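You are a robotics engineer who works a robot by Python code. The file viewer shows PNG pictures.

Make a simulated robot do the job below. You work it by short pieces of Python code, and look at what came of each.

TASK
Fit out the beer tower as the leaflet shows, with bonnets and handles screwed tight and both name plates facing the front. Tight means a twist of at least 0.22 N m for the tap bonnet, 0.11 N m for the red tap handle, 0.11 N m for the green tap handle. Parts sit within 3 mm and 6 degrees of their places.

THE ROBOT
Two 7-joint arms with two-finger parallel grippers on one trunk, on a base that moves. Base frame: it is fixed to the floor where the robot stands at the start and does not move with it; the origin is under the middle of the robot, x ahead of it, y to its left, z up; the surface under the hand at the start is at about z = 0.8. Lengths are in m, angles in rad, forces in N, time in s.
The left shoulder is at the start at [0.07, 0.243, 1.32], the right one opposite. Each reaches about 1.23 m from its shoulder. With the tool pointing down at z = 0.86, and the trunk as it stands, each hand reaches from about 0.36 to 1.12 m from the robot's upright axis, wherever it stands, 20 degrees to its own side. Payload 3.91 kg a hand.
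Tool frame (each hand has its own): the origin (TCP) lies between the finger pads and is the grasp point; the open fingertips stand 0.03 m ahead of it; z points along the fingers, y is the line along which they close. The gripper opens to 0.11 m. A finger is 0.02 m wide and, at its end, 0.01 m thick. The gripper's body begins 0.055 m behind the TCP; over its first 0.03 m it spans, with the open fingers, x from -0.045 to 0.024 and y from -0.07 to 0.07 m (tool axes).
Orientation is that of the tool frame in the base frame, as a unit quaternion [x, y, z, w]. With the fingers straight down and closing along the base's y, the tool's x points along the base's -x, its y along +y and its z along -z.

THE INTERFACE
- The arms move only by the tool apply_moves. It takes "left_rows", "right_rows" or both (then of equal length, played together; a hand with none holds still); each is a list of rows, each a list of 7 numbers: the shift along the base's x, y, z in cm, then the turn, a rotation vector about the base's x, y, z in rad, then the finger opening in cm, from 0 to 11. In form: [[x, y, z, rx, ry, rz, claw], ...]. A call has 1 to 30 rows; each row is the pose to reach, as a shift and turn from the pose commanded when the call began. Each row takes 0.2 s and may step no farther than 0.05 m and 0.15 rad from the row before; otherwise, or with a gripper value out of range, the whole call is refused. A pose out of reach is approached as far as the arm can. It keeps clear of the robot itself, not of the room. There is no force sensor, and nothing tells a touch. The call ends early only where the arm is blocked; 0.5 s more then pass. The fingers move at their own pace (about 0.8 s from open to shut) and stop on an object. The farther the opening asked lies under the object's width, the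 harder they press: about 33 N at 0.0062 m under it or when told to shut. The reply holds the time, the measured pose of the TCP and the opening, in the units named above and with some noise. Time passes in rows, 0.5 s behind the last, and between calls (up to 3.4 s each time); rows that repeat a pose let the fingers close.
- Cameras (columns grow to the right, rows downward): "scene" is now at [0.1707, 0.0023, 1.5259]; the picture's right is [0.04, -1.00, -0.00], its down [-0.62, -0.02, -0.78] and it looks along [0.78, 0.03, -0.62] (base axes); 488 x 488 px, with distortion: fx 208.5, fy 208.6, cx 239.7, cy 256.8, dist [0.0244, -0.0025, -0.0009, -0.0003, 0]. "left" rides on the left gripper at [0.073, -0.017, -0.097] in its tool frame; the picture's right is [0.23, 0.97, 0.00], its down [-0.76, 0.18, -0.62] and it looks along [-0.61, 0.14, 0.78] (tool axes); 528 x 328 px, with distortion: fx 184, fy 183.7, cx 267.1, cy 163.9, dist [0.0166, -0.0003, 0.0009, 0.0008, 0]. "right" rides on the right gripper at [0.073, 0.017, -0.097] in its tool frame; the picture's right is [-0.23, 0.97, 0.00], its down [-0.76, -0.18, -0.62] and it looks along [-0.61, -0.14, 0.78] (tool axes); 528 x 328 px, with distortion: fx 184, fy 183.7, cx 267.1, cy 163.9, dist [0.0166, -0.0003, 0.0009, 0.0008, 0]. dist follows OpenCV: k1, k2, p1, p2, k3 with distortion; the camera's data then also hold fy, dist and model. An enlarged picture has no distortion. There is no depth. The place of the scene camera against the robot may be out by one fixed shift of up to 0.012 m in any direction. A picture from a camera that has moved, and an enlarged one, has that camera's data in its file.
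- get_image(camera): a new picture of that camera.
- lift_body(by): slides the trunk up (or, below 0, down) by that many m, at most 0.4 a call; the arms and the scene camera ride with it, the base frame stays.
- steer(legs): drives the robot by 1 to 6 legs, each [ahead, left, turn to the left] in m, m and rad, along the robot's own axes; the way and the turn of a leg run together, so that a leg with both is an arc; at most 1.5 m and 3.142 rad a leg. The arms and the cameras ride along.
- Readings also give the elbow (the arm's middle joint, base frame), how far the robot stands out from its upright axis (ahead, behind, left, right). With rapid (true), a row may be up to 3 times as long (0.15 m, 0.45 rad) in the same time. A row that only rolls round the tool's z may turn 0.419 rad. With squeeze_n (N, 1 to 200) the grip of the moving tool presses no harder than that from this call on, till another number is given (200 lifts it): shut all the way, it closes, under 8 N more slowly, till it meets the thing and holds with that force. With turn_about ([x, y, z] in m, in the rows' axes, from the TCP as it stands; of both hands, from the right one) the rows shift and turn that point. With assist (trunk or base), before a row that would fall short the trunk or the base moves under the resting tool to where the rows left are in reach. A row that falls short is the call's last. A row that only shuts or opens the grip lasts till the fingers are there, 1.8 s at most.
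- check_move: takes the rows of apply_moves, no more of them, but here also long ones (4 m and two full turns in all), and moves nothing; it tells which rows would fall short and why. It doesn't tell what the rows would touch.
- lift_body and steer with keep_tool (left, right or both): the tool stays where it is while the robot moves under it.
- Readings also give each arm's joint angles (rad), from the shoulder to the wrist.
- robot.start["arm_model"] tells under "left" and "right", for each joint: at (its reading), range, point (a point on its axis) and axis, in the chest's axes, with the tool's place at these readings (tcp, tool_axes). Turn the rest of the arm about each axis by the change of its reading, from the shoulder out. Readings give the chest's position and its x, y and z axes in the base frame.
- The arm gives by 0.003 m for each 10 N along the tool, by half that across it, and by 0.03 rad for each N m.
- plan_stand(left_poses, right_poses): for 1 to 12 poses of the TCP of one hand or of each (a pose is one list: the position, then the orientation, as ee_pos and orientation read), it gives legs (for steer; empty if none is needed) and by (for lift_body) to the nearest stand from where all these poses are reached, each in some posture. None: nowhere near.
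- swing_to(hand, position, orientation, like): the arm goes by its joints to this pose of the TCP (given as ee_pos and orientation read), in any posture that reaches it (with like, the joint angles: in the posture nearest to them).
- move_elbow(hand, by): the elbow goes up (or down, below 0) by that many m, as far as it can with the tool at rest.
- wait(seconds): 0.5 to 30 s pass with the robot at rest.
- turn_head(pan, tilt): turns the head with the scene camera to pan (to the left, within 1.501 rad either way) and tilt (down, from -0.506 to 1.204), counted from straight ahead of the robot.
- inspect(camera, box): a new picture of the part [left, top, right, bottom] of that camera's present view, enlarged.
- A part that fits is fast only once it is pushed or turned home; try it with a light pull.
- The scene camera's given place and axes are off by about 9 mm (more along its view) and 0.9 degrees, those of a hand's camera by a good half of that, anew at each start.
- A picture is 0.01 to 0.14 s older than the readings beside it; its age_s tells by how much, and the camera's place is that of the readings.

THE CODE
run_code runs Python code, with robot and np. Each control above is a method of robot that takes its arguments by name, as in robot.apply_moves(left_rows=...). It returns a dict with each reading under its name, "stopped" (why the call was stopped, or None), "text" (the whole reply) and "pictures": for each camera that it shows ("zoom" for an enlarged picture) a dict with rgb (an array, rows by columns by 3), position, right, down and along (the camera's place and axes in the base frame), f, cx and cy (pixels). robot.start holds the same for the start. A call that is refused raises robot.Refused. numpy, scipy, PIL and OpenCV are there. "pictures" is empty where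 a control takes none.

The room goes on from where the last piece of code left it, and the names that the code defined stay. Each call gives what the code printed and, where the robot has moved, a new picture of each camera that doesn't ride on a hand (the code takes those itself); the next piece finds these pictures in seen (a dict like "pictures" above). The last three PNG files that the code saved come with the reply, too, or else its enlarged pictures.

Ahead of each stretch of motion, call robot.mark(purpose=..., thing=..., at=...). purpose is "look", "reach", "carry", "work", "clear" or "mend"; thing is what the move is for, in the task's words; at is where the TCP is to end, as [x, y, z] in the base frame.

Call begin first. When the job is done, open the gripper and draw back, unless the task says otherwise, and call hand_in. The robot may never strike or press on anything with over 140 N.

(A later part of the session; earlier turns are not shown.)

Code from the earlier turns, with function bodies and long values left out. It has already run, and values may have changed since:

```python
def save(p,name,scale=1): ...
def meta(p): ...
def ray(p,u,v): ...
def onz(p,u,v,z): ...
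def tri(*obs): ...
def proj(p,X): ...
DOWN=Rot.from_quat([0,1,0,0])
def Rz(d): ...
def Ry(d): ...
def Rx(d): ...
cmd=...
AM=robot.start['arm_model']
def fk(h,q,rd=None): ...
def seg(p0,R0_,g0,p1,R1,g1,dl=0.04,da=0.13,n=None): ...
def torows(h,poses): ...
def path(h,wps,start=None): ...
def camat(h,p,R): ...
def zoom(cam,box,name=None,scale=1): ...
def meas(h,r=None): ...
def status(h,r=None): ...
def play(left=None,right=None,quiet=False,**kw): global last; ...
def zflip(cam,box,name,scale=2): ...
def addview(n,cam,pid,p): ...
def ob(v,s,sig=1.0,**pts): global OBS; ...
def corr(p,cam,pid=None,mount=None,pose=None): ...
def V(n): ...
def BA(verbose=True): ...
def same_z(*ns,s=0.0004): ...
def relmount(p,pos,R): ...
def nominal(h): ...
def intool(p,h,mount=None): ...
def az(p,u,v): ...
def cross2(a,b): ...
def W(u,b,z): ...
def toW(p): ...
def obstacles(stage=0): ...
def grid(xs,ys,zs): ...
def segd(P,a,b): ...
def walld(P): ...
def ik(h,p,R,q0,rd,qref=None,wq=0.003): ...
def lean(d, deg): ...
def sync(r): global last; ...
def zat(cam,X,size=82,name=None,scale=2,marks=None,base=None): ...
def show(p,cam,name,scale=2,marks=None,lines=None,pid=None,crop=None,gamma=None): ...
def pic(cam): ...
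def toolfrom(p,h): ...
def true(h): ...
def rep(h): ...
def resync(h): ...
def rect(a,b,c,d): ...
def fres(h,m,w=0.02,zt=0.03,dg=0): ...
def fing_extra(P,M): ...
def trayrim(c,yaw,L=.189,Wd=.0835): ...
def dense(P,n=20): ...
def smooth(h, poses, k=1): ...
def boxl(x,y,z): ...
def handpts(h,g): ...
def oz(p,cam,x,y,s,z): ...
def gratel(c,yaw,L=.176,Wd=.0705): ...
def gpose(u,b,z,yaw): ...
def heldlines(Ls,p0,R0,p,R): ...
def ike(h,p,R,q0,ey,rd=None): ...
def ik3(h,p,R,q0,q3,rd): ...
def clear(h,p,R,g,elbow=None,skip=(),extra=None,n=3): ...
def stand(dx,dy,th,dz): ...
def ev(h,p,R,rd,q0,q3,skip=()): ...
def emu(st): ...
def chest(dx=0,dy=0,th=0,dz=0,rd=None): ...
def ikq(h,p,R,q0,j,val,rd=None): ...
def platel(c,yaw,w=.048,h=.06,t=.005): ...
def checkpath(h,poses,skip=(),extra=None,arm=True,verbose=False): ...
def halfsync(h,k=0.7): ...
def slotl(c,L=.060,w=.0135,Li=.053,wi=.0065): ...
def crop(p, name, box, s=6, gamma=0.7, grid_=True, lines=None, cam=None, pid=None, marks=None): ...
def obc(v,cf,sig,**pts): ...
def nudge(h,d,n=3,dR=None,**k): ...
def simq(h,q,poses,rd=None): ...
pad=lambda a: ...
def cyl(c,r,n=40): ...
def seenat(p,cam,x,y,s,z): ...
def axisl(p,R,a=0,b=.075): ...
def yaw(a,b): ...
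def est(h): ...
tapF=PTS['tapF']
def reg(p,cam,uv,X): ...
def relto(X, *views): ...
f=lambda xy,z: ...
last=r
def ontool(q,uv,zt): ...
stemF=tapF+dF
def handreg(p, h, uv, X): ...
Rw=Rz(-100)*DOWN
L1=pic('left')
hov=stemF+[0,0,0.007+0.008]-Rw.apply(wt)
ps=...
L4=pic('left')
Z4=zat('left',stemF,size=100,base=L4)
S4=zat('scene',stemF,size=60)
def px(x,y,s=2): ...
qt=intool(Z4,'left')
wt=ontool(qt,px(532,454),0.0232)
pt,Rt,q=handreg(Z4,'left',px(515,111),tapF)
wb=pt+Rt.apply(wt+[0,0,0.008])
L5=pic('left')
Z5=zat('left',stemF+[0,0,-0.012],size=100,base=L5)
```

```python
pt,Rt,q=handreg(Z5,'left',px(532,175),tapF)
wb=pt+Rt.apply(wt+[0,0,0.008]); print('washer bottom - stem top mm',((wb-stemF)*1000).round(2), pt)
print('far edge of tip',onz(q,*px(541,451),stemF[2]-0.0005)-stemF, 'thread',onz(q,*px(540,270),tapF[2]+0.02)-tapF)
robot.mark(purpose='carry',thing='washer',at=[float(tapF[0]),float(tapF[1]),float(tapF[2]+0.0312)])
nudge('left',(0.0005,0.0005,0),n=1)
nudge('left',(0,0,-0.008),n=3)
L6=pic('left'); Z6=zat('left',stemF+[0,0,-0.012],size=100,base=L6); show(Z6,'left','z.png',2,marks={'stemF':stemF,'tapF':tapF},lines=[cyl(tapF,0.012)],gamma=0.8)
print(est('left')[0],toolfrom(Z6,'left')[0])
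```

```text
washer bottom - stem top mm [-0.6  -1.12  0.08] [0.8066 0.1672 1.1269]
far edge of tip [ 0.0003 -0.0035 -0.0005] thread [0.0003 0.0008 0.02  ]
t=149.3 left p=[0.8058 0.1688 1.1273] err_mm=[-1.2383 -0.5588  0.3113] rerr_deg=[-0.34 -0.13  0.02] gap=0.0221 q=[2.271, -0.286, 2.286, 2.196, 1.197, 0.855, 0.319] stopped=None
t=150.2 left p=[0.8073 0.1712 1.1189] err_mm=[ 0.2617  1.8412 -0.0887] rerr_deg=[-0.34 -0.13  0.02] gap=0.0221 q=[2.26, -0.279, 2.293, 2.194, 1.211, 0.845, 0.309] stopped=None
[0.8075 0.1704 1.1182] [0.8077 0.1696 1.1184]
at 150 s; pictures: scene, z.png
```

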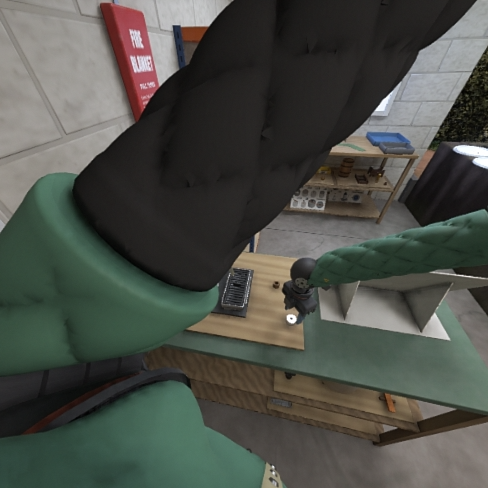

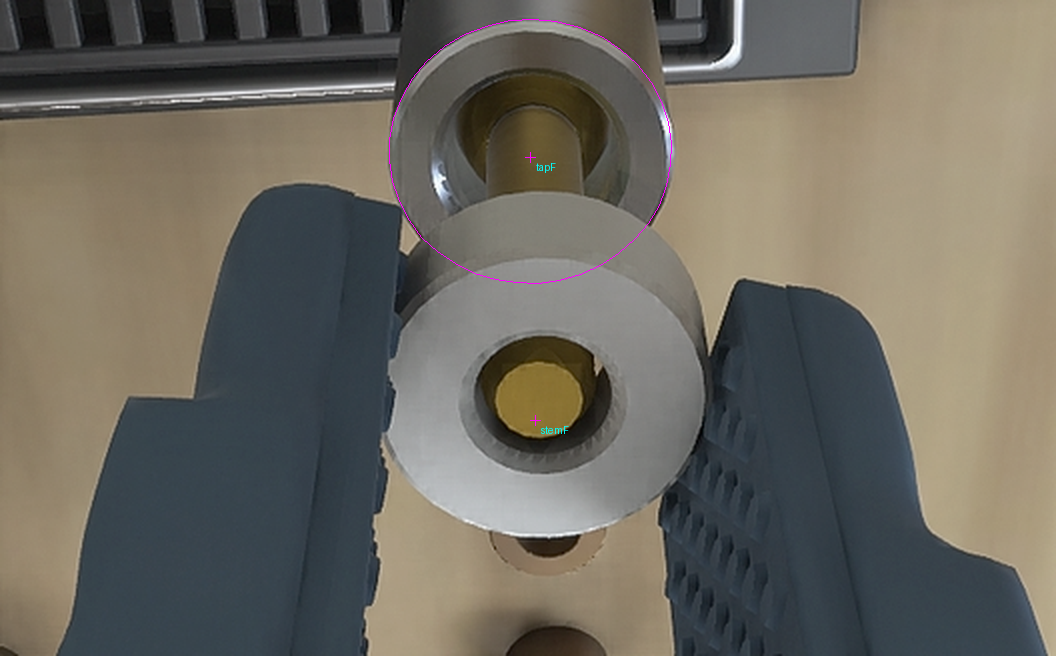

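```python
nudge('left',(0,-0.0010,-0.032),n=5)
L7=pic('left'); Z7=zat('left',tapF+[0,0,0.015],size=110,base=L7); show(Z7,'left','z.png',2,marks={'stemF':stemF,'tapF':tapF},lines=[cyl(tapF+[0,0,0.008],0.01125)],gamma=0.8)
show(L7,'left','l.png',2)
print(est('left')[0],toolfrom(Z7,'left')[0],cmd['left']['p'])
```

```text
t=151.7 left p=[0.8078 0.1695 1.0882] err_mm=[0.7617 1.1412 1.2113] rerr_deg=[-0.34 -0.13  0.02] gap=0.0221 q=[2.222, -0.257, 2.325, 2.19, 1.271, 0.808, 0.271] stopped=None
[0.8083 0.1694 1.0873] [0.8088 0.1692 1.0873] [0.807  0.1684 1.087 ]
at 152 s; pictures: scene, z.png, l.png
```

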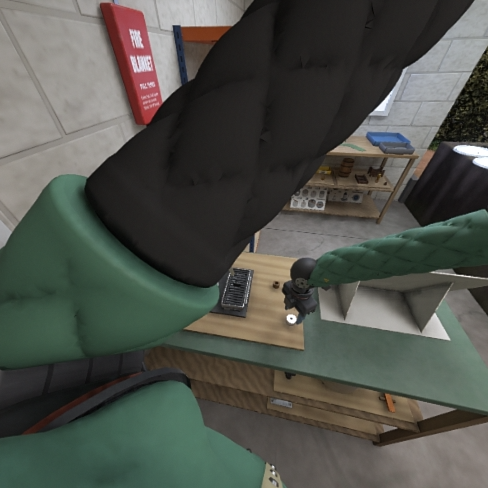

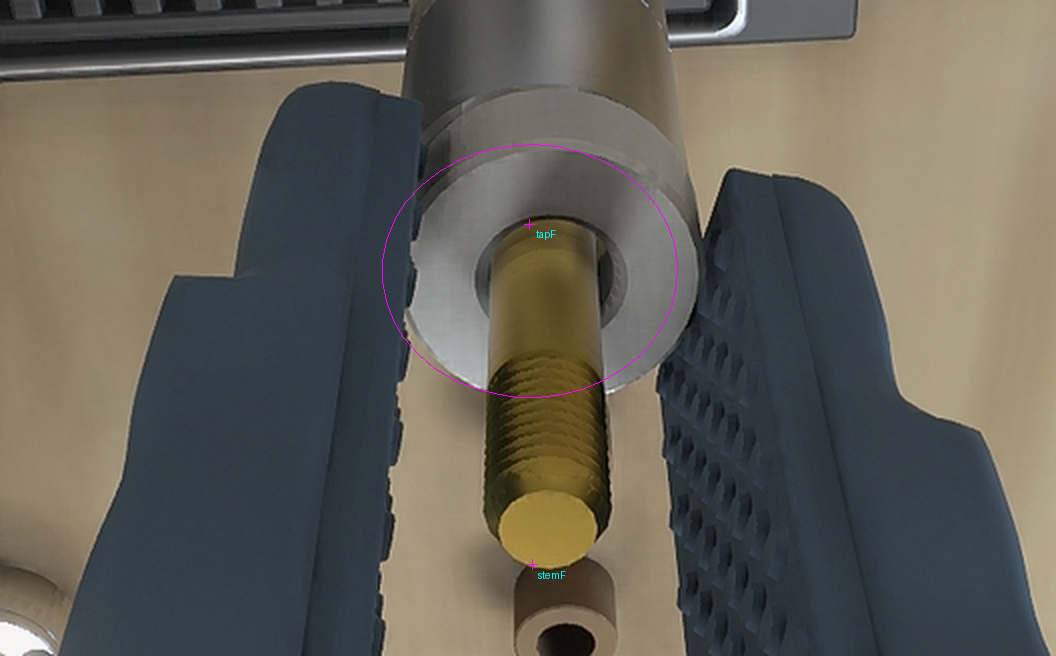

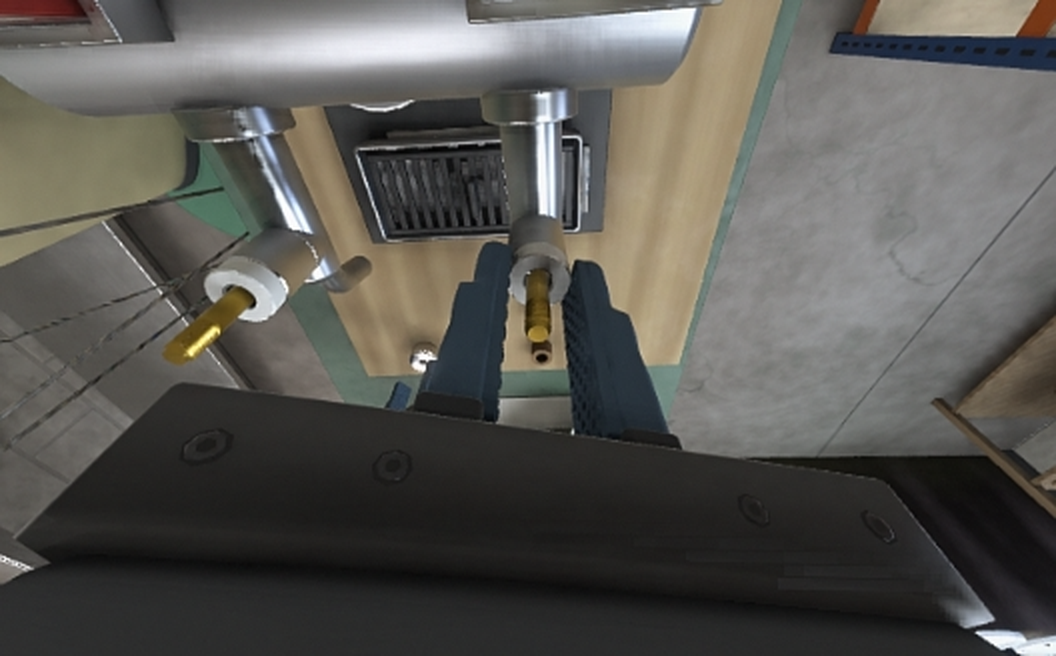

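```python
nudge('left',(-0.0007,-0.0008,-0.0013),n=2)
robot.mark(purpose='clear',thing='washer',at=[float(tapF[0]),float(tapF[1]),1.17])
play(left=path('left',[dict(g=4.0,n=1)]))
L8=pic('left'); Z8=zat('left',tapF+[0,0,0.015],size=110,base=L8); show(Z8,'left','z.png',2,marks={'stemF':stemF,'tapF':tapF},lines=[cyl(tapF+[0,0,0.008],0.01125)],gamma=0.8)
print(est('left')[0],toolfrom(Z8,'left')[0],cmd['left']['p'])
```

```text
t=152.2 left p=[0.8077 0.1682 1.0869] err_mm=[1.3617 0.6412 1.2113] rerr_deg=[-0.18 -0.15  0.02] gap=0.0221 q=[2.22, -0.258, 2.327, 2.19, 1.272, 0.806, 0.272] stopped=None
t=152.9 left p=[0.8074 0.1679 1.0872] err_mm=[1.0617 0.3412 1.5113] rerr_deg=[-0.34 -0.13  0.02] gap=0.0399 q=[2.22, -0.258, 2.327, 2.19, 1.271, 0.808, 0.274] stopped=None
[0.8074 0.1679 1.0869] [0.8074 0.1678 1.0873] [0.8063 0.1676 1.0857]
at 153 s; pictures: scene, z.png
```

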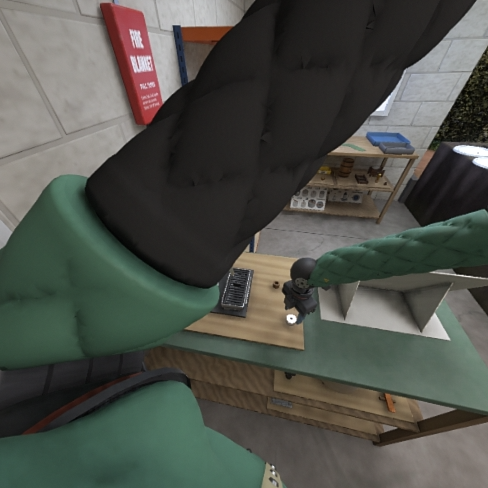

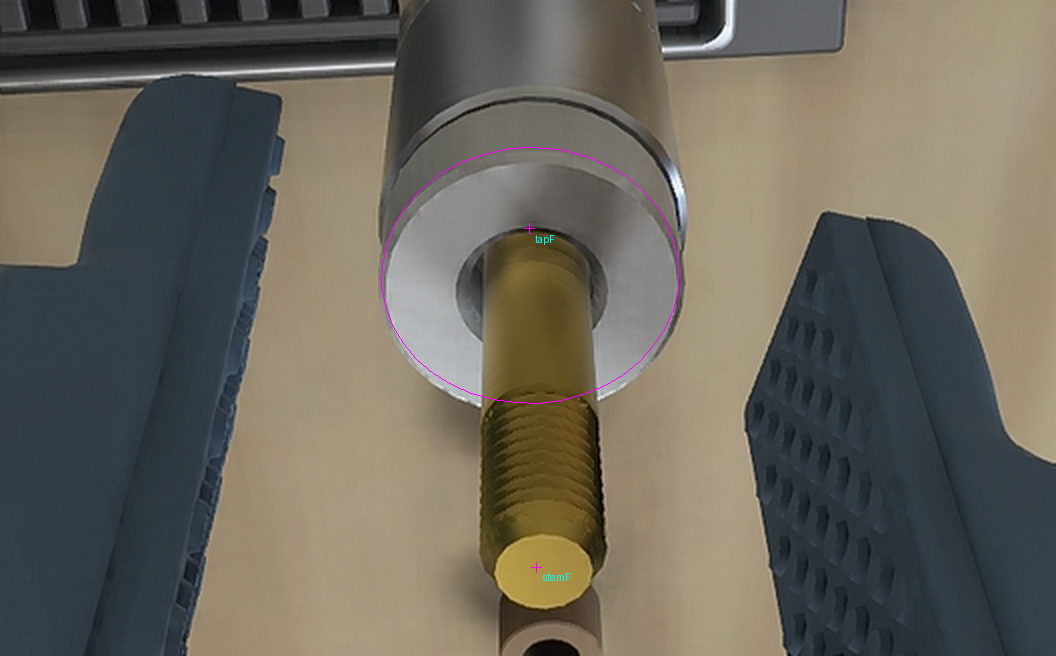

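```python
b2=np.array([0.8712,0.3585,0.833]); print(seenat(L1,'left',492,349,2,0.833))
pb=b2+[0,0,0.012]
halfsync('left'); c=cmd['left']['p'].copy()
for psi in (-100,-130,-174):
    Rp=Rz(psi)*DOWN
    ps=smooth('left',path('left',[dict(p=c+[0,0,0.05],dl=0.025),dict(p=(0.835,0.20,1.175),g=5.2),dict(p=(0.88,0.33,1.16),R=Rz((psi-100)/2)*DOWN),dict(p=(0.875,0.365,1.02),R=Rp),dict(p=pb+[0,0,0.045],dl=0.035)]))
    checkpath('left',ps,skip=('leverF','tapF'))
    checkpath('left',ps+path('left',[dict(p=pb)],start=ps[-1]),skip=('leverF','tapF'))
```

```text
[0.8718 0.3572 0.833 ]
rows 16 clear [(28, 'forearm', 'plateF', 15), (32, 'tip', 'plateF', 5), (36, 'finger', 'hg', 15), (37, 'box', 'bar', 14), (41, 'tip', 'hg', 15), (52, 'tip', 'bodyF', 0)] q_end [1.95 0.24 2.39 1.86 1.33 0.62 0.03] elbow [0.78 0.07 1.48] elbow-wall 0.514
rows 18 clear [(6, 'forearm', 'plateF', 17), (18, 'body', 'hg', 17), (32, 'body', 'hr', 16), (32, 'tip', 'plateF', 5), (36, 'finger', 'hg', 15), (37, 'box', 'bar', 14)] q_end [ 1.89  0.28  2.44  1.82  1.38  0.58 -0.01] elbow [0.79 0.09 1.45] elbow-wall 0.502
rows 16 clear [(33, 'tip', 'plateF', 5), (36, 'finger', 'hg', 15), (37, 'box', 'bar', 14), (37, 'forearm', 'plateF', 15), (41, 'tip', 'hg', 15), (52, 'tip', 'bodyF', 0)] q_end [ 2.04  0.34  2.47  1.86  1.18  0.5  -0.42] elbow [0.77 0.13 1.51] elbow-wall 0.461
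rows 18 clear [(14, 'body', 'hg', 17), (20, 'forearm', 'plateF', 17), (33, 'tip', 'plateF', 5), (34, 'box', 'hr', 17), (35, 'finger', 'hg', 16), (37, 'box', 'bar', 14)] q_end [ 1.98  0.38  2.53  1.82  1.22  0.45 -0.45] elbow [0.78 0.15 1.48] elbow-wall 0.444
rows 18 clear [(23, 'body', 'bar', 16), (33, 'tip', 'plateF', 5), (40, 'body', 'slotF', 15), (46, 'body', 'plateF', 12), (46, 'forearm', 'plateF', 17), (47, 'finger', 'bar', 15)] q_end [ 2.12  0.44  2.55  1.86  0.93  0.37 -1.02] elbow [0.76 0.19 1.54] elbow-wall 0.394
rows 20 clear [(23, 'body', 'bar', 16), (23, 'forearm', 'plateF', 19), (31, 'box', 'hg', 19), (33, 'tip', 'plateF', 5), (34, 'box', 'hr', 19), (40, 'body', 'slotF', 15)] q_end [ 1.99  0.41  2.55  1.82  1.17  0.42 -1.19] elbow [0.78 0.16 1.49] elbow-wall 0.394
at 153 s; pictures: none, as the robot has not moved
```

```python
b2=np.array([0.8715,0.358,0.833]); pb=b2+[0,0,0.012]
Rp=Rz(-105)*DOWN
ps=smooth('left',path('left',[dict(p=c+[0,0,0.05],dl=0.025),dict(p=(0.835,0.20,1.18),g=5.2),dict(p=(0.885,0.33,1.165),R=Rp),dict(p=(0.877,0.368,1.02)),dict(p=pb+[0,0,0.055],dl=0.035)]))
checkpath('left',ps,skip=('leverF','tapF'))
robot.mark(purpose='reach',thing='tap bonnet',at=pb.tolist())
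play(left=ps)
L1=pic('left'); show(L1,'left','l.png',2,marks={'b2':b2})
Z1=zat('left',b2,size=110,base=L1); show(Z1,'left','z.png',2,marks={'b2':b2},lines=[cyl(b2,0.01725)])
print(last['left_elbow'], clear('left',*true('left'),5.2,np.array(last['left_elbow']),n=4))
checkpath('left',path('left',[dict(p=pb)]))
```

```text
rows 16 clear [(35, 'forearm', 'plateF', 15), (37, 'tip', 'plateF', 5), (39, 'box', 'bar', 15), (39, 'finger', 'hg', 15), (43, 'tip', 'hg', 14), (52, 'flange', 'bar', 14)] q_end [ 1.98  0.25  2.39  1.87  1.3   0.61 -0.04] elbow [0.77 0.08 1.49] elbow-wall 0.508
t=156.6 left p=[0.8718 0.3564 0.9023] err_mm=[ 0.3 -1.6  2.3] rerr_deg=[-0.02 -0.16 -0.11] gap=0.0521 q=[1.993, 0.257, 2.402, 1.871, 1.311, 0.593, -0.058] stopped=None
[0.7576, 0.0825, 1.5117] [(36, 'forearm', 'plateF'), (38, 'box', 'bar'), (40, 'finger', 'hg'), (43, 'tip', 'hg')]
rows 2 clear [(9, 'forearm', 'plateF', 1), (18, 'body', 'hg', 1), (37, 'finger', 'hg', 0)] q_end [ 1.91  0.3   2.46  1.82  1.36  0.55 -0.08] elbow [0.79 0.1  1.46] elbow-wall 0.489
at 157 s; pictures: scene, l.png, z.png
```

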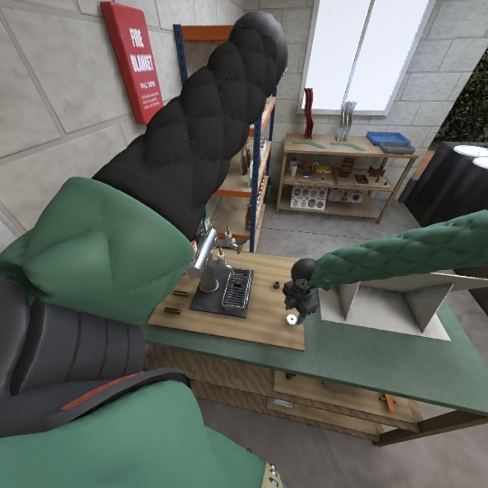

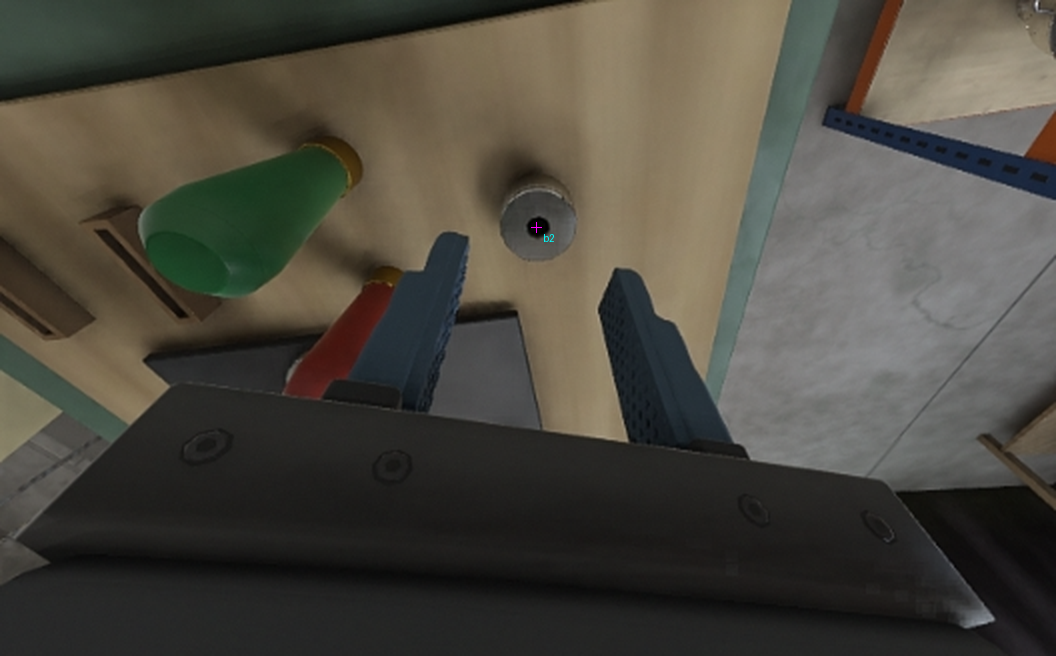

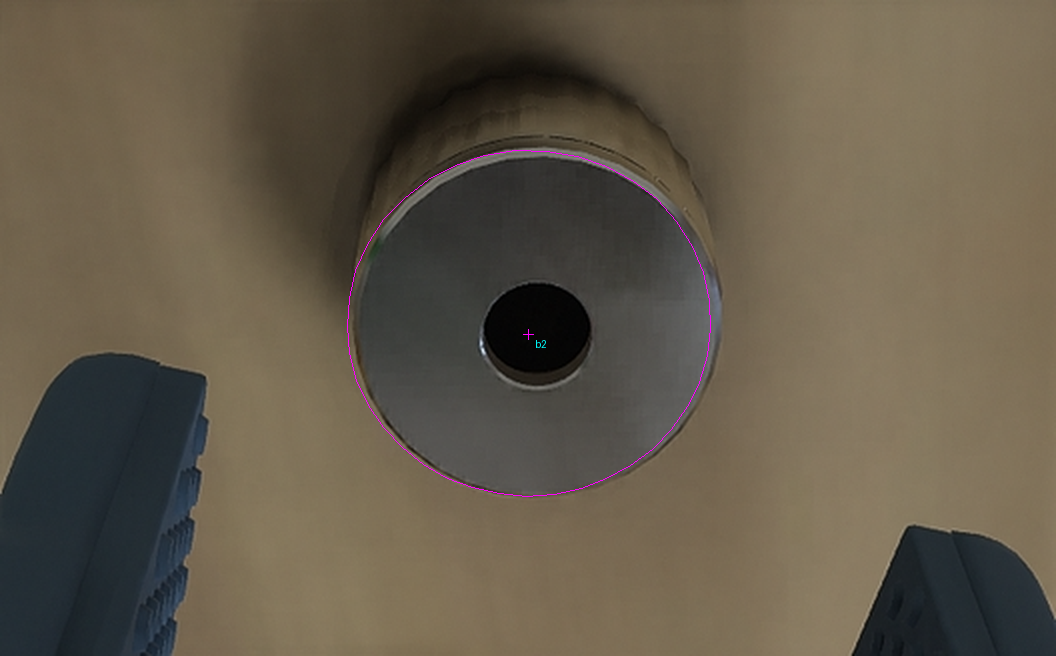

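```python
last=robot.move_elbow(hand='left',by=0.04); print(last['text'][:420])
resync('left')
checkpath('left',path('left',[dict(p=pb,n=4)]))
L1=pic('left'); Z1=zat('left',b2,size=110,base=L1); show(Z1,'left','z.png',2,marks={'b2':b2},lines=[cyl(b2,0.01725)])
print(est('left')[0],toolfrom(Z1,'left')[0],(true('left')[1]*Rp.inv()).as_rotvec()*57.3)
```

```text
t: 157.7
left_ee_pos: [0.8704, 0.3556, 0.9028]
left_orientation: [0.794, 0.608, 0.001, 0.001]
left_finger_gap: 0.0521
left_joint angles: [2.105, 0.379, 2.499, 1.873, 1.077, 0.433, 0.077]
left_elbow: [0.7459, 0.1579, 1.5468]
right_ee_pos: [0.6776, -0.108, 0.8845]
right_orientation: [0.917, -0.398, 0.0, 0.0]
right_finger_gap: 0.0517
right_joint angles: [1.78, -0.056, -2.255, 1.836, -1.536, 0.848, 2.183]
right_elbow: [0
rows 4 clear [(18, 'body', 'hg', 3), (24, 'forearm', 'plateF', 3), (27, 'body', 'hr', 3), (36, 'finger', 'hg', 0), (41, 'box', 'bar', 0)] q_end [ 2.    0.4   2.55  1.82  1.18  0.42 -0.  ] elbow [0.78 0.16 1.49] elbow-wall 0.42
[0.8701 0.3549 0.9023] [0.8697 0.3543 0.9027] [-0.1221 -0.1705 -0.1277]
at 158 s; pictures: scene, z.png
```

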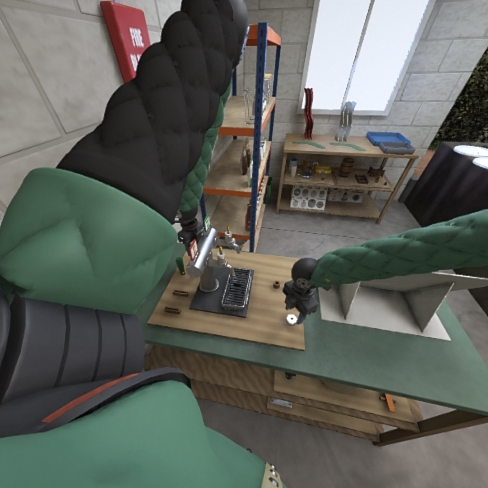

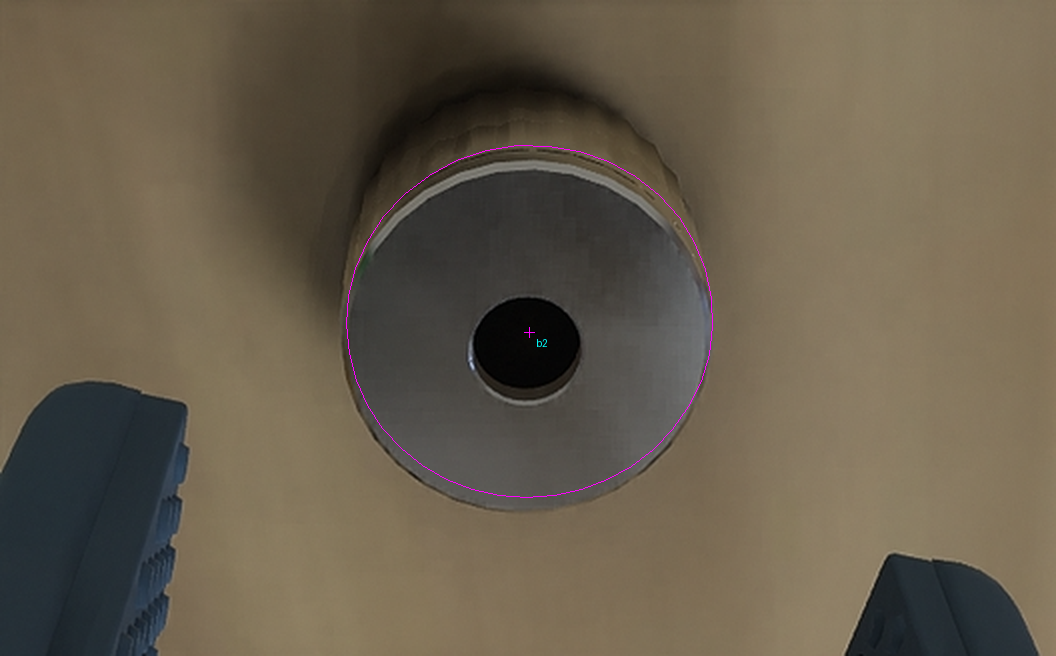

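```python
X=seenat(Z1,'left',526,349,2,b2[2]); pt,Rt=toolfrom(Z1,'left'); pe,_=est('left'); print(X,pt,X-pt)
d=X-pt; tgt=np.array([pe[0]+d[0],pe[1]+d[1],0.8445]); print(tgt)
robot.mark(purpose='reach',thing='tap bonnet',at=tgt.tolist())
play(left=path('left',[dict(p=tgt+[0,0,0.02],R=Rp,n=3),dict(p=tgt,g=4.8,n=3)]))
L2=pic('left'); Z2=zat('left',X,size=120,base=L2)
show(Z2,'left','z.png',2,marks={'b2':X},lines=[cyl(X,0.01725)])
S=zat('scene',(0.83,0.27,1.12),size=90); show(S,'scene','s.png',2,gamma=0.7)
print(est('left')[0],toolfrom(Z2,'left')[0],last['left_elbow'],clear('left',*true('left'),4.8,np.array(last['left_elbow']),n=4))
```

```text
[0.8711 0.3564 0.833 ] [0.8697 0.3543 0.9027] [ 0.0014  0.0021 -0.0697]
[0.8714 0.3571 0.8445]
t=159.3 left p=[0.8739 0.3614 0.8419] err_mm=[ 2.4594  4.3372 -2.6   ] rerr_deg=[ 0.07 -0.09 -0.11] gap=0.0479 q=[2.002, 0.429, 2.567, 1.805, 1.141, 0.391, 0.024] stopped=None
[0.874  0.3602 0.8414] [0.8742 0.359  0.8417] [0.7664, 0.1711, 1.4926] [(20, 'body', 'hg'), (25, 'forearm', 'plateF'), (29, 'body', 'hr'), (36, 'forearm', 'bar')]
at 159 s; pictures: scene, z.png, s.png
```

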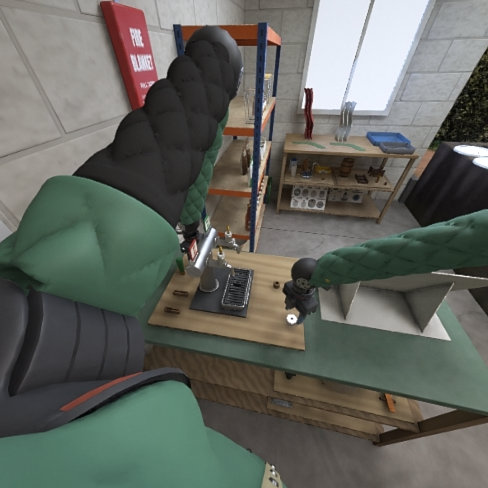

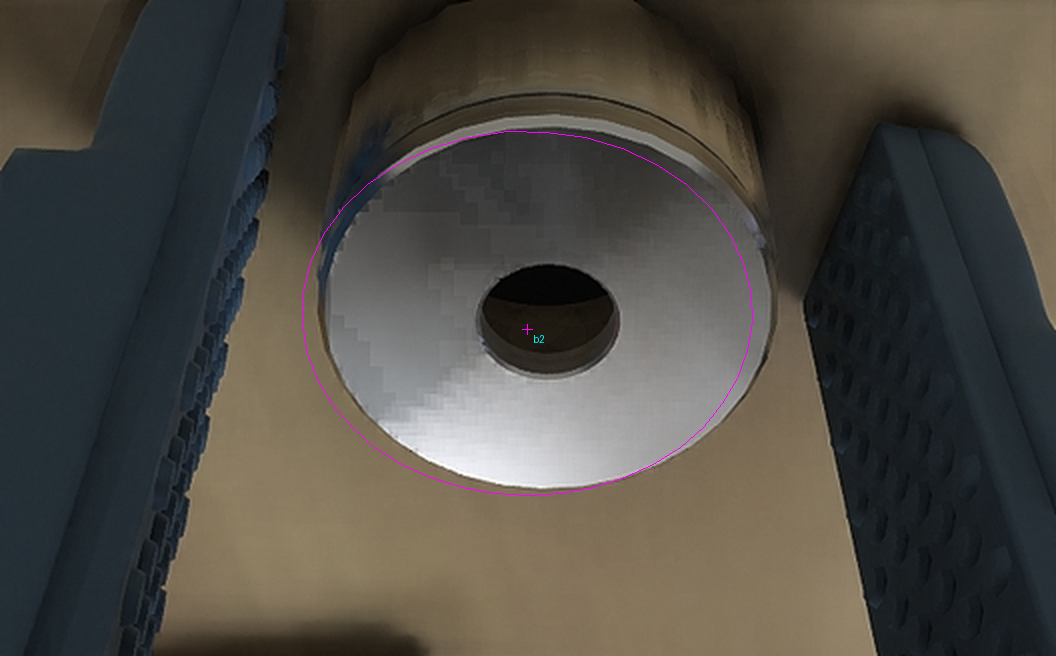

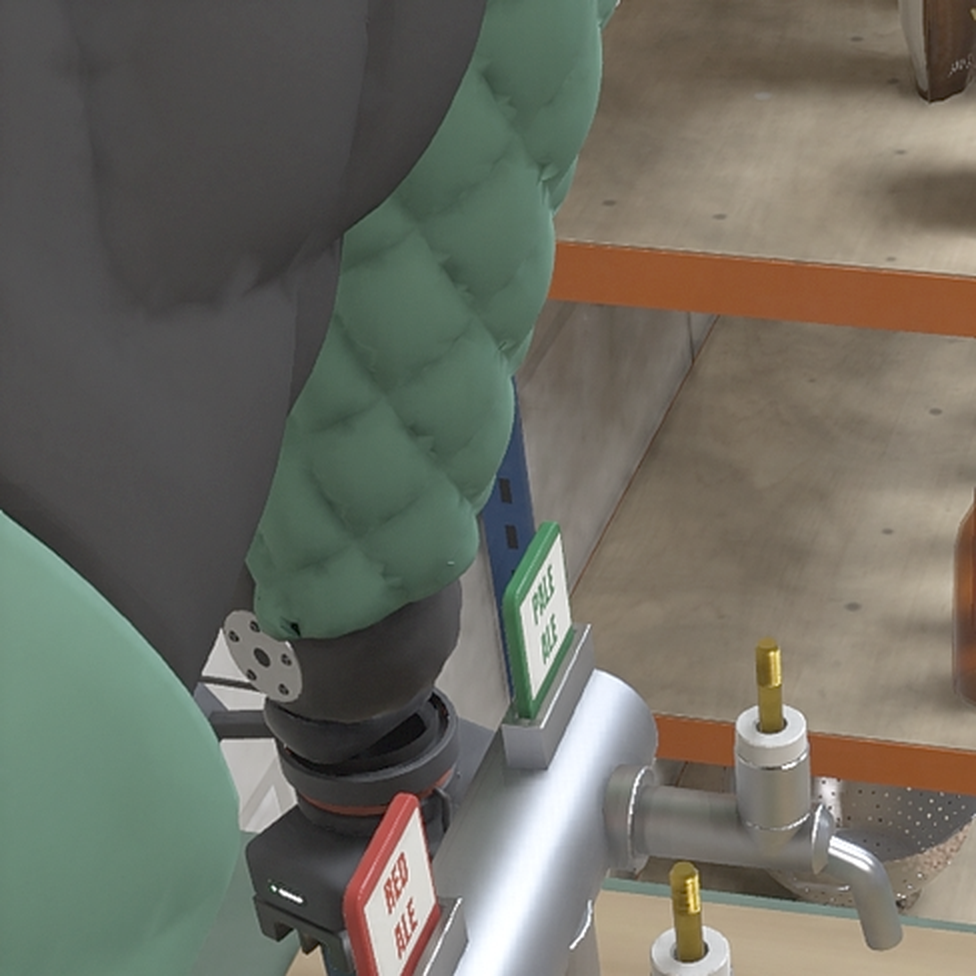

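```python
X=seenat(Z2,'left',548,321,2,b2[2]); pt,Rt=toolfrom(Z2,'left'); print(X,pt,X-pt,Rt.inv().apply(X-pt))
d=X-pt
nudge('left',(d[0],d[1],0.0032),n=2,g=4.0)
L3=pic('left'); Z3=zat('left',X,size=130,base=L3)
show(Z3,'left','z.png',2,marks={'b2':X},lines=[cyl(X,0.01725)])
print(est('left')[0],toolfrom(Z3,'left')[0])
```

```text
[0.8727 0.3571 0.833 ] [0.8742 0.359  0.8417] [-0.0015 -0.0018 -0.0087] [-0.0022 -0.001   0.0087]
t=160.2 left p=[0.8722 0.3589 0.8441] err_mm=[ 2.2255  3.6665 -3.6   ] rerr_deg=[ 0.16 -0.02 -0.11] gap=0.0479 q=[1.976, 0.384, 2.534, 1.813, 1.23, 0.44, -0.03] stopped=None
[0.8715 0.3585 0.8437] [0.8709 0.3581 0.8441]
at 160 s; pictures: scene, z.png
```

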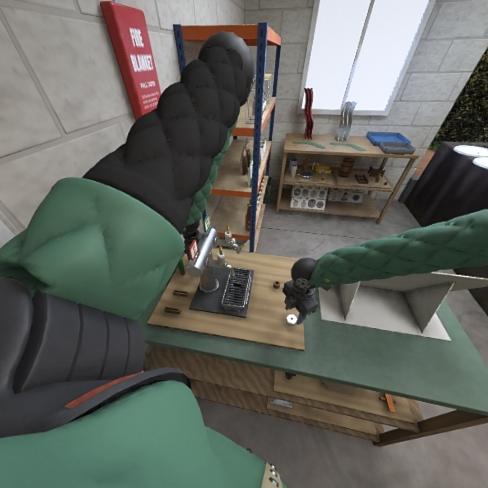

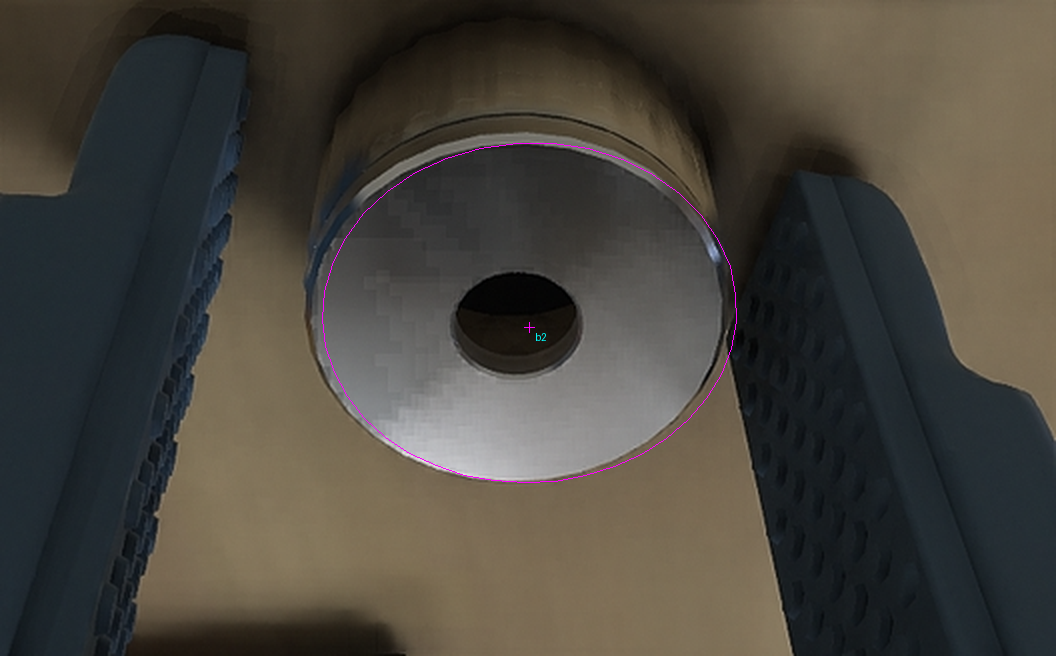

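```python
X=seenat(Z3,'left',516,324,2,b2[2]); pt,Rt=toolfrom(Z3,'left'); print(X,pt,X-pt,Rt.inv().apply(X-pt))
play(left=path('left',[dict(g=0,n=1)]))
L4=pic('left'); Z4=zat('left',X,size=130,base=L4)
show(Z4,'left','z.png',2,marks={'b2':X},lines=[cyl(X,0.01725)])
print(est('left')[0],toolfrom(Z4,'left')[0])
```

```text
[0.8716 0.3575 0.833 ] [0.8709 0.3581 0.8441] [ 0.0007 -0.0006 -0.0111] [-0.0004  0.0009  0.0111]
t=161.0 left p=[0.8725 0.3587 0.8436] err_mm=[ 2.5255  3.4665 -4.1   ] rerr_deg=[ 0.02  0.16 -0.21] gap=0.0339 q=[1.972, 0.38, 2.531, 1.81, 1.225, 0.449, -0.021] stopped=None
[0.8726 0.3584 0.8431] [0.8728 0.3581 0.8435]
at 161 s; pictures: scene, z.png
```

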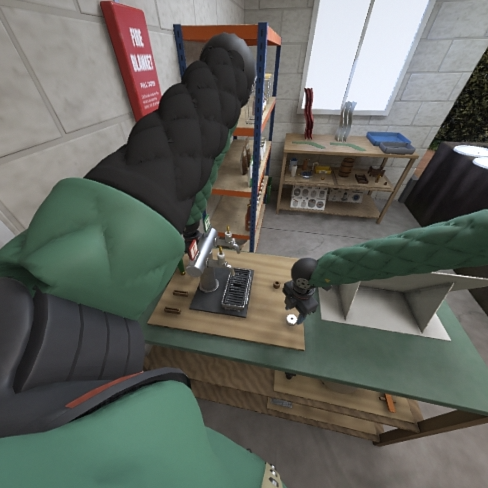

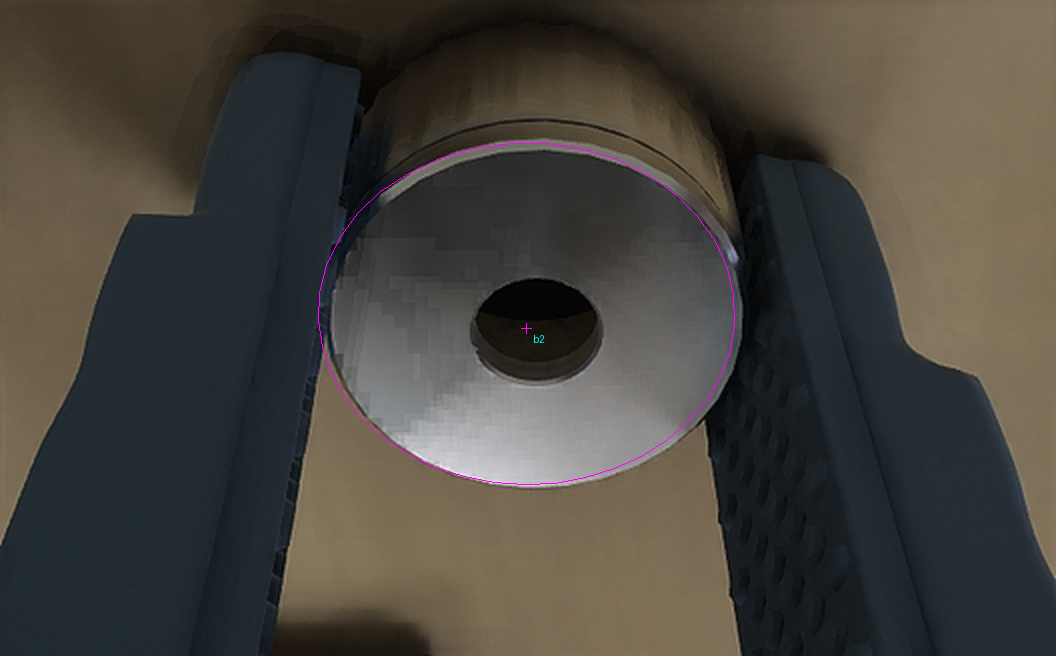

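```python
qt=intool(Z4,'left'); bt=ontool(qt,px(536,330),0.0105); print('bonnet top in tool',bt)
resync('left'); c=cmd['left']['p'].copy()
psi0=42; Rs=Rz(psi0)*DOWN
hb=0.0205
hov=stemF+[0,0,0.008+hb]-Rs.apply(bt); print(hov)
def spin(poses,a0,a1,i0=0,i1=None):
    n=len(poses); i1=n-1 if i1 is None else i1; out=[]
    for i,(p,R,g) in enumerate(poses):
        f=np.clip((i-i0+1)/(i1-i0+1),0,1); out.append((p,Rz(a0+(a1-a0)*f)*DOWN,g))
    return out
ps=smooth('left',path('left',[dict(p=c+[0.002,0.003,0.035],R=Rp,dl=0.02),dict(p=(0.892,0.385,0.99),dl=0.035),dict(p=(0.89,0.35,1.15),dl=0.035),dict(p=(0.84,0.215,1.18),dl=0.03),dict(p=hov+[0,0,0.02],dl=0.025),dict(p=hov,dl=0.012)]))
ps=spin(ps,-105,psi0,2,len(ps)-3); print(len(ps),(psi0+105)/(len(ps)-4))
checkpath('left',ps,skip=('leverF',),verbose=True)
r=robot.check_move(left_rows=torows('left',ps)); print(r['text'][:400])
```

```text
bonnet top in tool [-0.0008 -0.0001  0.0105]
[0.8067 0.1684 1.1346]
21 8.647058823529411
0 [ 2.    0.36  2.5   1.83  1.21  0.47 -0.  ] 0.0 [0.78 0.14 1.49]
1 [2.02 0.34 2.47 1.84 1.19 0.5  0.01] 0.0 [0.77 0.13 1.5 ]
2 [2.03 0.3  2.42 1.85 1.19 0.55 0.17] 0.0 [0.77 0.11 1.51]
3 [2.05 0.26 2.36 1.86 1.19 0.62 0.33] 0.0 [0.76 0.1  1.52]
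4 [2.06 0.23 2.31 1.86 1.18 0.68 0.49] 0.0 [0.76 0.08 1.53]
5 [2.07 0.19 2.26 1.87 1.17 0.74 0.65] 0.0 [0.75 0.06 1.54]
6 [2.08 0.14 2.21 1.88 1.17 0.79 0.82] 0.0 [0.74 0.04 1.55]
7 [2.1  0.09 2.16 1.9  1.16 0.85 0.98] 0.0 [0.73 0.02 1.56]
8 [2.11 0.05 2.12 1.91 1.15 0.91 1.15] 0.0 [ 0.72 -0.    1.57]
9 [2.12 0.   2.07 1.92 1.14 0.97 1.31] 0.0 [ 0.71 -0.02  1.58]
10 [ 2.13 -0.04  2.03  1.94  1.13  1.01  1.48] 0.0 [ 0.7  -0.04  1.58]
11 [ 2.13 -0.1   2.02  1.97  1.15  1.04  1.63] 0.0 [ 0.68 -0.07  1.58]
12 [ 2.12 -0.16  2.01  2.01  1.17  1.07  1.79] 0.0 [ 0.67 -0.1   1.58]
13 [ 2.12 -0.22  2.01  2.05  1.19  1.09  1.96] 0.0 [ 0.65 -0.13  1.58]
14 [ 2.11 -0.29  2.    2.08  1.2   1.11  2.12] 0.0 [ 0.63 -0.16  1.57]
15 [ 2.11 -0.34  2.    2.11  1.22  1.13  2.29] 0.0 [ 0.62 -0.18  1.57]
16 [ 2.11 -0.38  2.01  2.14  1.24  1.13  2.45] 0.0 [ 0.6  -0.2   1.56]
17 [ 2.17 -0.38  2.1   2.17  1.22  1.05  2.62] 0.0 [ 0.59 -0.19  1.59]
18 [ 2.21 -0.38  2.16  2.19  1.21  1.    2.79] 0.0 [ 0.58 -0.19  1.6 ]
19 [ 2.2  -0.38  2.18  2.2   1.23  0.99  2.79] 0.0 [ 0.58 -0.19  1.6 ]
20 [ 2.19 -0.37  2.19  2.2   1.25  0.97  2.78] 0.0 [ 0.58 -0.19  1.6 ]
rows 21 clear [(26, 'body', 'hg', 0), (27, 'forearm', 'plateF', 0), (34, 'body', 'hr', 0), (35, 'tip', 'plateF', 13), (46, 'tip', 'tapF', 20), (47, 'box', 'bar', 2)] q_end [ 2.19 -0.37  2.19  2.2   1.25  0.97  2.78] elbow [ 0.58 -0.19  1.6 ] elbow-wall 0.45
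left hand would fall short: row 18 (row 18: the arm would meet the robot's body; short by 0.005 m and 0.035 rad; another posture of the arm reaches the last pose; with assist the robot looks for a place from which the rows are in reach)
at 161 s; pictures: scene
```

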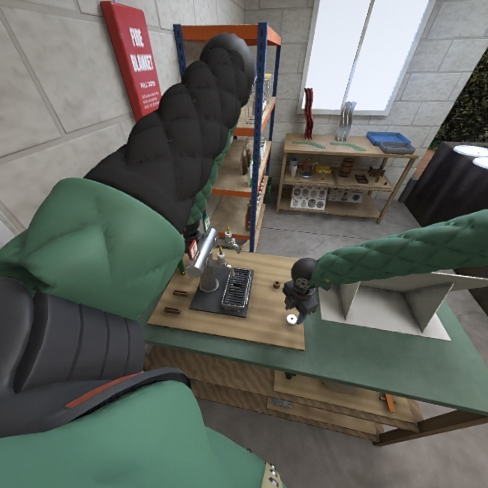

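```python
def mk(psi0,apex=1.18,extra=0,lastn=2):
    Rs=Rz(psi0)*DOWN
    hov=stemF+[0,0,0.008+hb]-Rs.apply(bt)
    ps=smooth('left',path('left',[dict(p=c+[0.002,0.003,0.035],R=Rp,dl=0.02),dict(p=(0.892,0.385,0.99),dl=0.03),dict(p=(0.895,0.35,1.13),dl=0.035),dict(p=(0.865,0.205,apex),dl=0.03),dict(p=hov+[0,0,0.015],dl=0.025),dict(p=hov,dl=0.012)]))
    return spin(ps,-105,psi0,2,len(ps)-lastn)
for psi0 in (-100,-40,0,20,42):
    for apex in (1.16,):
        ps=mk(psi0,apex); checkpath('left',ps,skip=('leverF',))
        r=robot.check_move(left_rows=torows('left',ps)); print(psi0,apex,r['text'][:300])
```

```text
rows 22 clear [(26, 'body', 'hg', 0), (27, 'forearm', 'plateF', 0), (29, 'tip', 'plateF', 14), (34, 'body', 'hr', 0), (46, 'tip', 'tapF', 21), (49, 'box', 'bar', 2)] q_end [ 2.34 -0.26  2.34  2.2   1.1   0.8   0.39] elbow [ 0.58 -0.12  1.66] elbow-wall 0.45
-100 1.16 every row is in reach
rows 22 clear [(26, 'body', 'hg', 0), (27, 'forearm', 'plateF', 0), (27, 'tip', 'plateF', 14), (34, 'body', 'hr', 0), (46, 'tip', 'tapF', 21), (48, 'box', 'bar', 2)] q_end [ 2.2  -0.37  2.19  2.2   1.24  0.96  1.35] elbow [ 0.58 -0.19  1.6 ] elbow-wall 0.45
-40 1.16 left hand would fall short: row 20 (row 20: the arm would meet the robot's body; short by 0.008 m and 0.017 rad; another posture of the arm reaches the last pose; with assist the robot looks for a place from which the rows are in reach)
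rows 22 clear [(26, 'body', 'hg', 0), (26, 'tip', 'plateF', 14), (27, 'forearm', 'plateF', 0), (34, 'body', 'hr', 0), (46, 'tip', 'tapF', 21), (47, 'box', 'bar', 2)] q_end [ 2.19 -0.38  2.18  2.2   1.25  0.98  2.04] elbow [ 0.58 -0.19  1.59] elbow-wall 0.45
0 1.16 left hand would fall short: row 20 (row 20: the arm would meet the robot's body; short by 0.014 m and 0.07 rad; another posture of the arm reaches the last pose; with assist the robot looks for a place from which the rows are in reach)
rows 22 clear [(26, 'body', 'hg', 0), (27, 'forearm', 'plateF', 0), (28, 'tip', 'plateF', 14), (34, 'body', 'hr', 0), (46, 'tip', 'tapF', 21), (47, 'box', 'bar', 2)] q_end [ 2.19 -0.38  2.18  2.2   1.25  0.98  2.39] elbow [ 0.58 -0.19  1.59] elbow-wall 0.45
20 1.16 left hand would fall short: row 20 (row 20: the arm would meet the robot's body; short by 0.014 m and 0.087 rad; another posture of the arm reaches the last pose; with assist the robot looks for a place from which the rows are in reach)
rows 22 clear [(26, 'body', 'hg', 0), (27, 'forearm', 'plateF', 0), (29, 'tip', 'plateF', 14), (34, 'body', 'hr', 0), (46, 'tip', 'tapF', 21), (47, 'box', 'bar', 2)] q_end [ 2.19 -0.38  2.18  2.2   1.25  0.98  2.78] elbow [ 0.58 -0.19  1.59] elbow-wall 0.45
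42 1.16 left hand would fall short: row 20 (row 20: the arm would meet the robot's body; short by 0.017 m and 0.122 rad; another posture of the arm reaches the last pose; with assist the robot looks for a place from which the rows are in reach)
at 161 s; pictures: scene
```

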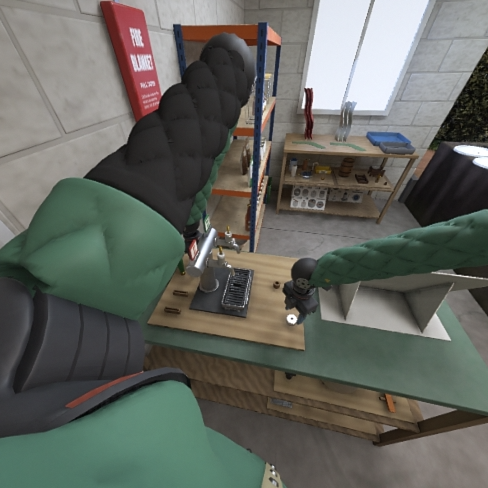

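```python
print([ (j['range']) for j in robot.start['arm_model']['left']['joints']] if 'joints' in robot.start['arm_model']['left'] else robot.start['arm_model']['left'])
ps=mk(-105)
def rolls(p,a0,a1,g,dz=0,step=23.5,off=None):
    n=int(np.ceil(abs(a1-a0)/step)); return [(np.array(p)+[0,0,dz*(i+1)/n],Rz(a0+(a1-a0)*(i+1)/n)*DOWN,g) for i in range(n)]
ps2=ps+rolls(ps[-1][0],-105,42,0)
r=robot.check_move(left_rows=torows('left',ps2)); print(r['text'][:300])
checkpath('left',ps2)
```

```text
{'at': [2.43892, -0.26529, 2.39372, 2.12616, -2.21186, -0.82694, -1.24041], 'range': [[-1.15192, 2.96706], [-0.40143, 2.56563], [-2.56563, 2.56563], [0.03491, 2.51327], [-2.86234, 2.86234], [-2.00713, 2.00713], [-3.00197, 3.00197]], 'point': [[0.0571, 0.1572, 0.0012], [0.0571, 0.2438, 0.0011], [0.1571, 0.2014, 0.1216], [0.4157, 0.1267, 0.3904], [0.4885, 0.2423, 0.2998], [0.5738, 0.4784, 0.0712], [0.5748, 0.4783, 0.0162]], 'axis': [[0.0, -1.0, 0.001], [-0.7694, 0.0006, 0.6388], [-0.6164, 0.2615, -0.7427], [-0.4004, 0.7081, 0.5816], [-0.2512, -0.6952, 0.6735], [0.9457, -0.3244, 0.0178], [-0.0184, 0.0011, 0.9998]], 'slides': [False, False, False, False, False, False, False], 'tcp': [0.5773, 0.4781, -0.1188], 'tool_axes': [[-0.9998, 0.0001, -0.0184], [0.0001, 1.0, -0.0011], [0.0184, -0.0011, -0.9998]]}
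every row is in reach
rows 29 clear [(6, 'tip', 'leverF', 27), (26, 'body', 'hg', 0), (27, 'forearm', 'plateF', 0), (34, 'body', 'hr', 0), (37, 'tip', 'plateF', 14), (41, 'finger', 'leverF', 21)] q_end [ 2.18 -0.38  2.17  2.2   1.26  0.99  2.77] elbow [ 0.59 -0.19  1.59] elbow-wall 0.45
at 161 s; pictures: scene
```

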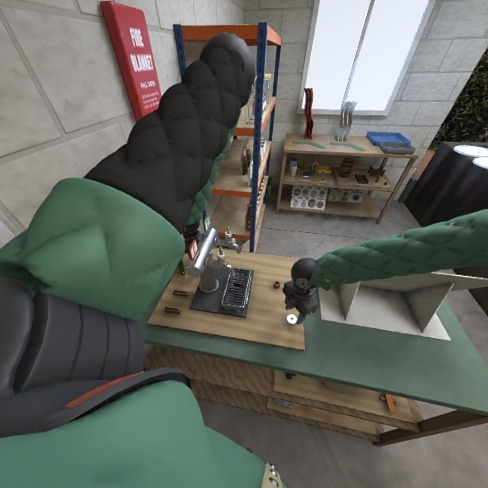

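```python
AMr=np.array(AM['left']['range'])
up=smooth('left',path('left',[dict(p=c+[0.002,0.003,0.035],R=Rp,dl=0.02),dict(p=(0.888,0.38,0.99),dl=0.04),dict(p=(0.88,0.35,1.12),dl=0.045),dict(p=(0.865,0.315,1.185),dl=0.04)]))
up=spin(up,-105,-30,2)
print(len(up)); checkpath('left',up)
print(robot.check_move(left_rows=torows('left',up))['text'][:200])
qa=simq('left',np.array(last['left_joint angles']),up)[-1][0]
ph=np.array([stemF[0],stemF[1],1.16])
cam0=np.array(pic('scene')['position']); print(cam0)
for v in (2.4,2.55,2.7,2.8,2.9):
    qb,e,el=ikq('left',ph,Rz(0)*DOWN,np.array([v,-0.1,2.4,2.2,0.8,0.7,2.2]),0,v)
    for it in range(30): qb,e,el=ikq('left',ph,Rz(0)*DOWN,qb,0,v)
    sh=fk('left',qb)[2][1]
    sight=np.linspace(cam0,stemF,40)
    print(v,qb.round(2),round(e,4),el.round(2),'psi max',round((2.95-qb[6])*57.3),'upper arm - sight',segd(sight,sh,el).min().round(3),'fore',segd(sight,el,ph+[0,0,.19]).min().round(3))
```

```text
10
rows 10 clear [(26, 'body', 'hg', 0), (27, 'forearm', 'plateF', 0), (34, 'body', 'hr', 0), (46, 'box', 'bar', 2), (58, 'body', 'bar', 4), (58, 'body', 'plateF', 6)] q_end [ 2.18 -0.13  2.01  2.01  1.1   1.05  1.45] elbow [ 0.66 -0.08  1.61] elbow-wall 0.45
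every row is in reach
[ 0.2444 -0.0361  1.5176]
2.4 [ 2.4  -0.25  2.35  2.2   1.01  0.79  2.2 ] 0.0 [ 0.56 -0.11  1.69] psi max 43 upper arm - sight 0.056 fore 0.208
2.55 [ 2.55 -0.08  2.51  2.2   0.72  0.61  2.45] 0.0 [ 0.56 -0.01  1.74] psi max 29 upper arm - sight 0.098 fore 0.208
2.7 [ 2.57 -0.05  2.54  2.2   0.66  0.58  2.5 ] 0.0001 [0.55 0.01 1.75] psi max 26 upper arm - sight 0.105 fore 0.208
2.8 [ 2.57 -0.05  2.54  2.2   0.66  0.58  2.5 ] 0.0003 [0.55 0.01 1.75] psi max 26 upper arm - sight 0.105 fore 0.208
2.9 [ 2.57 -0.05  2.54  2.2   0.66  0.58  2.5 ] 0.0004 [0.55 0.01 1.75] psi max 26 upper arm - sight 0.105 fore 0.208
at 161 s; pictures: scene
```

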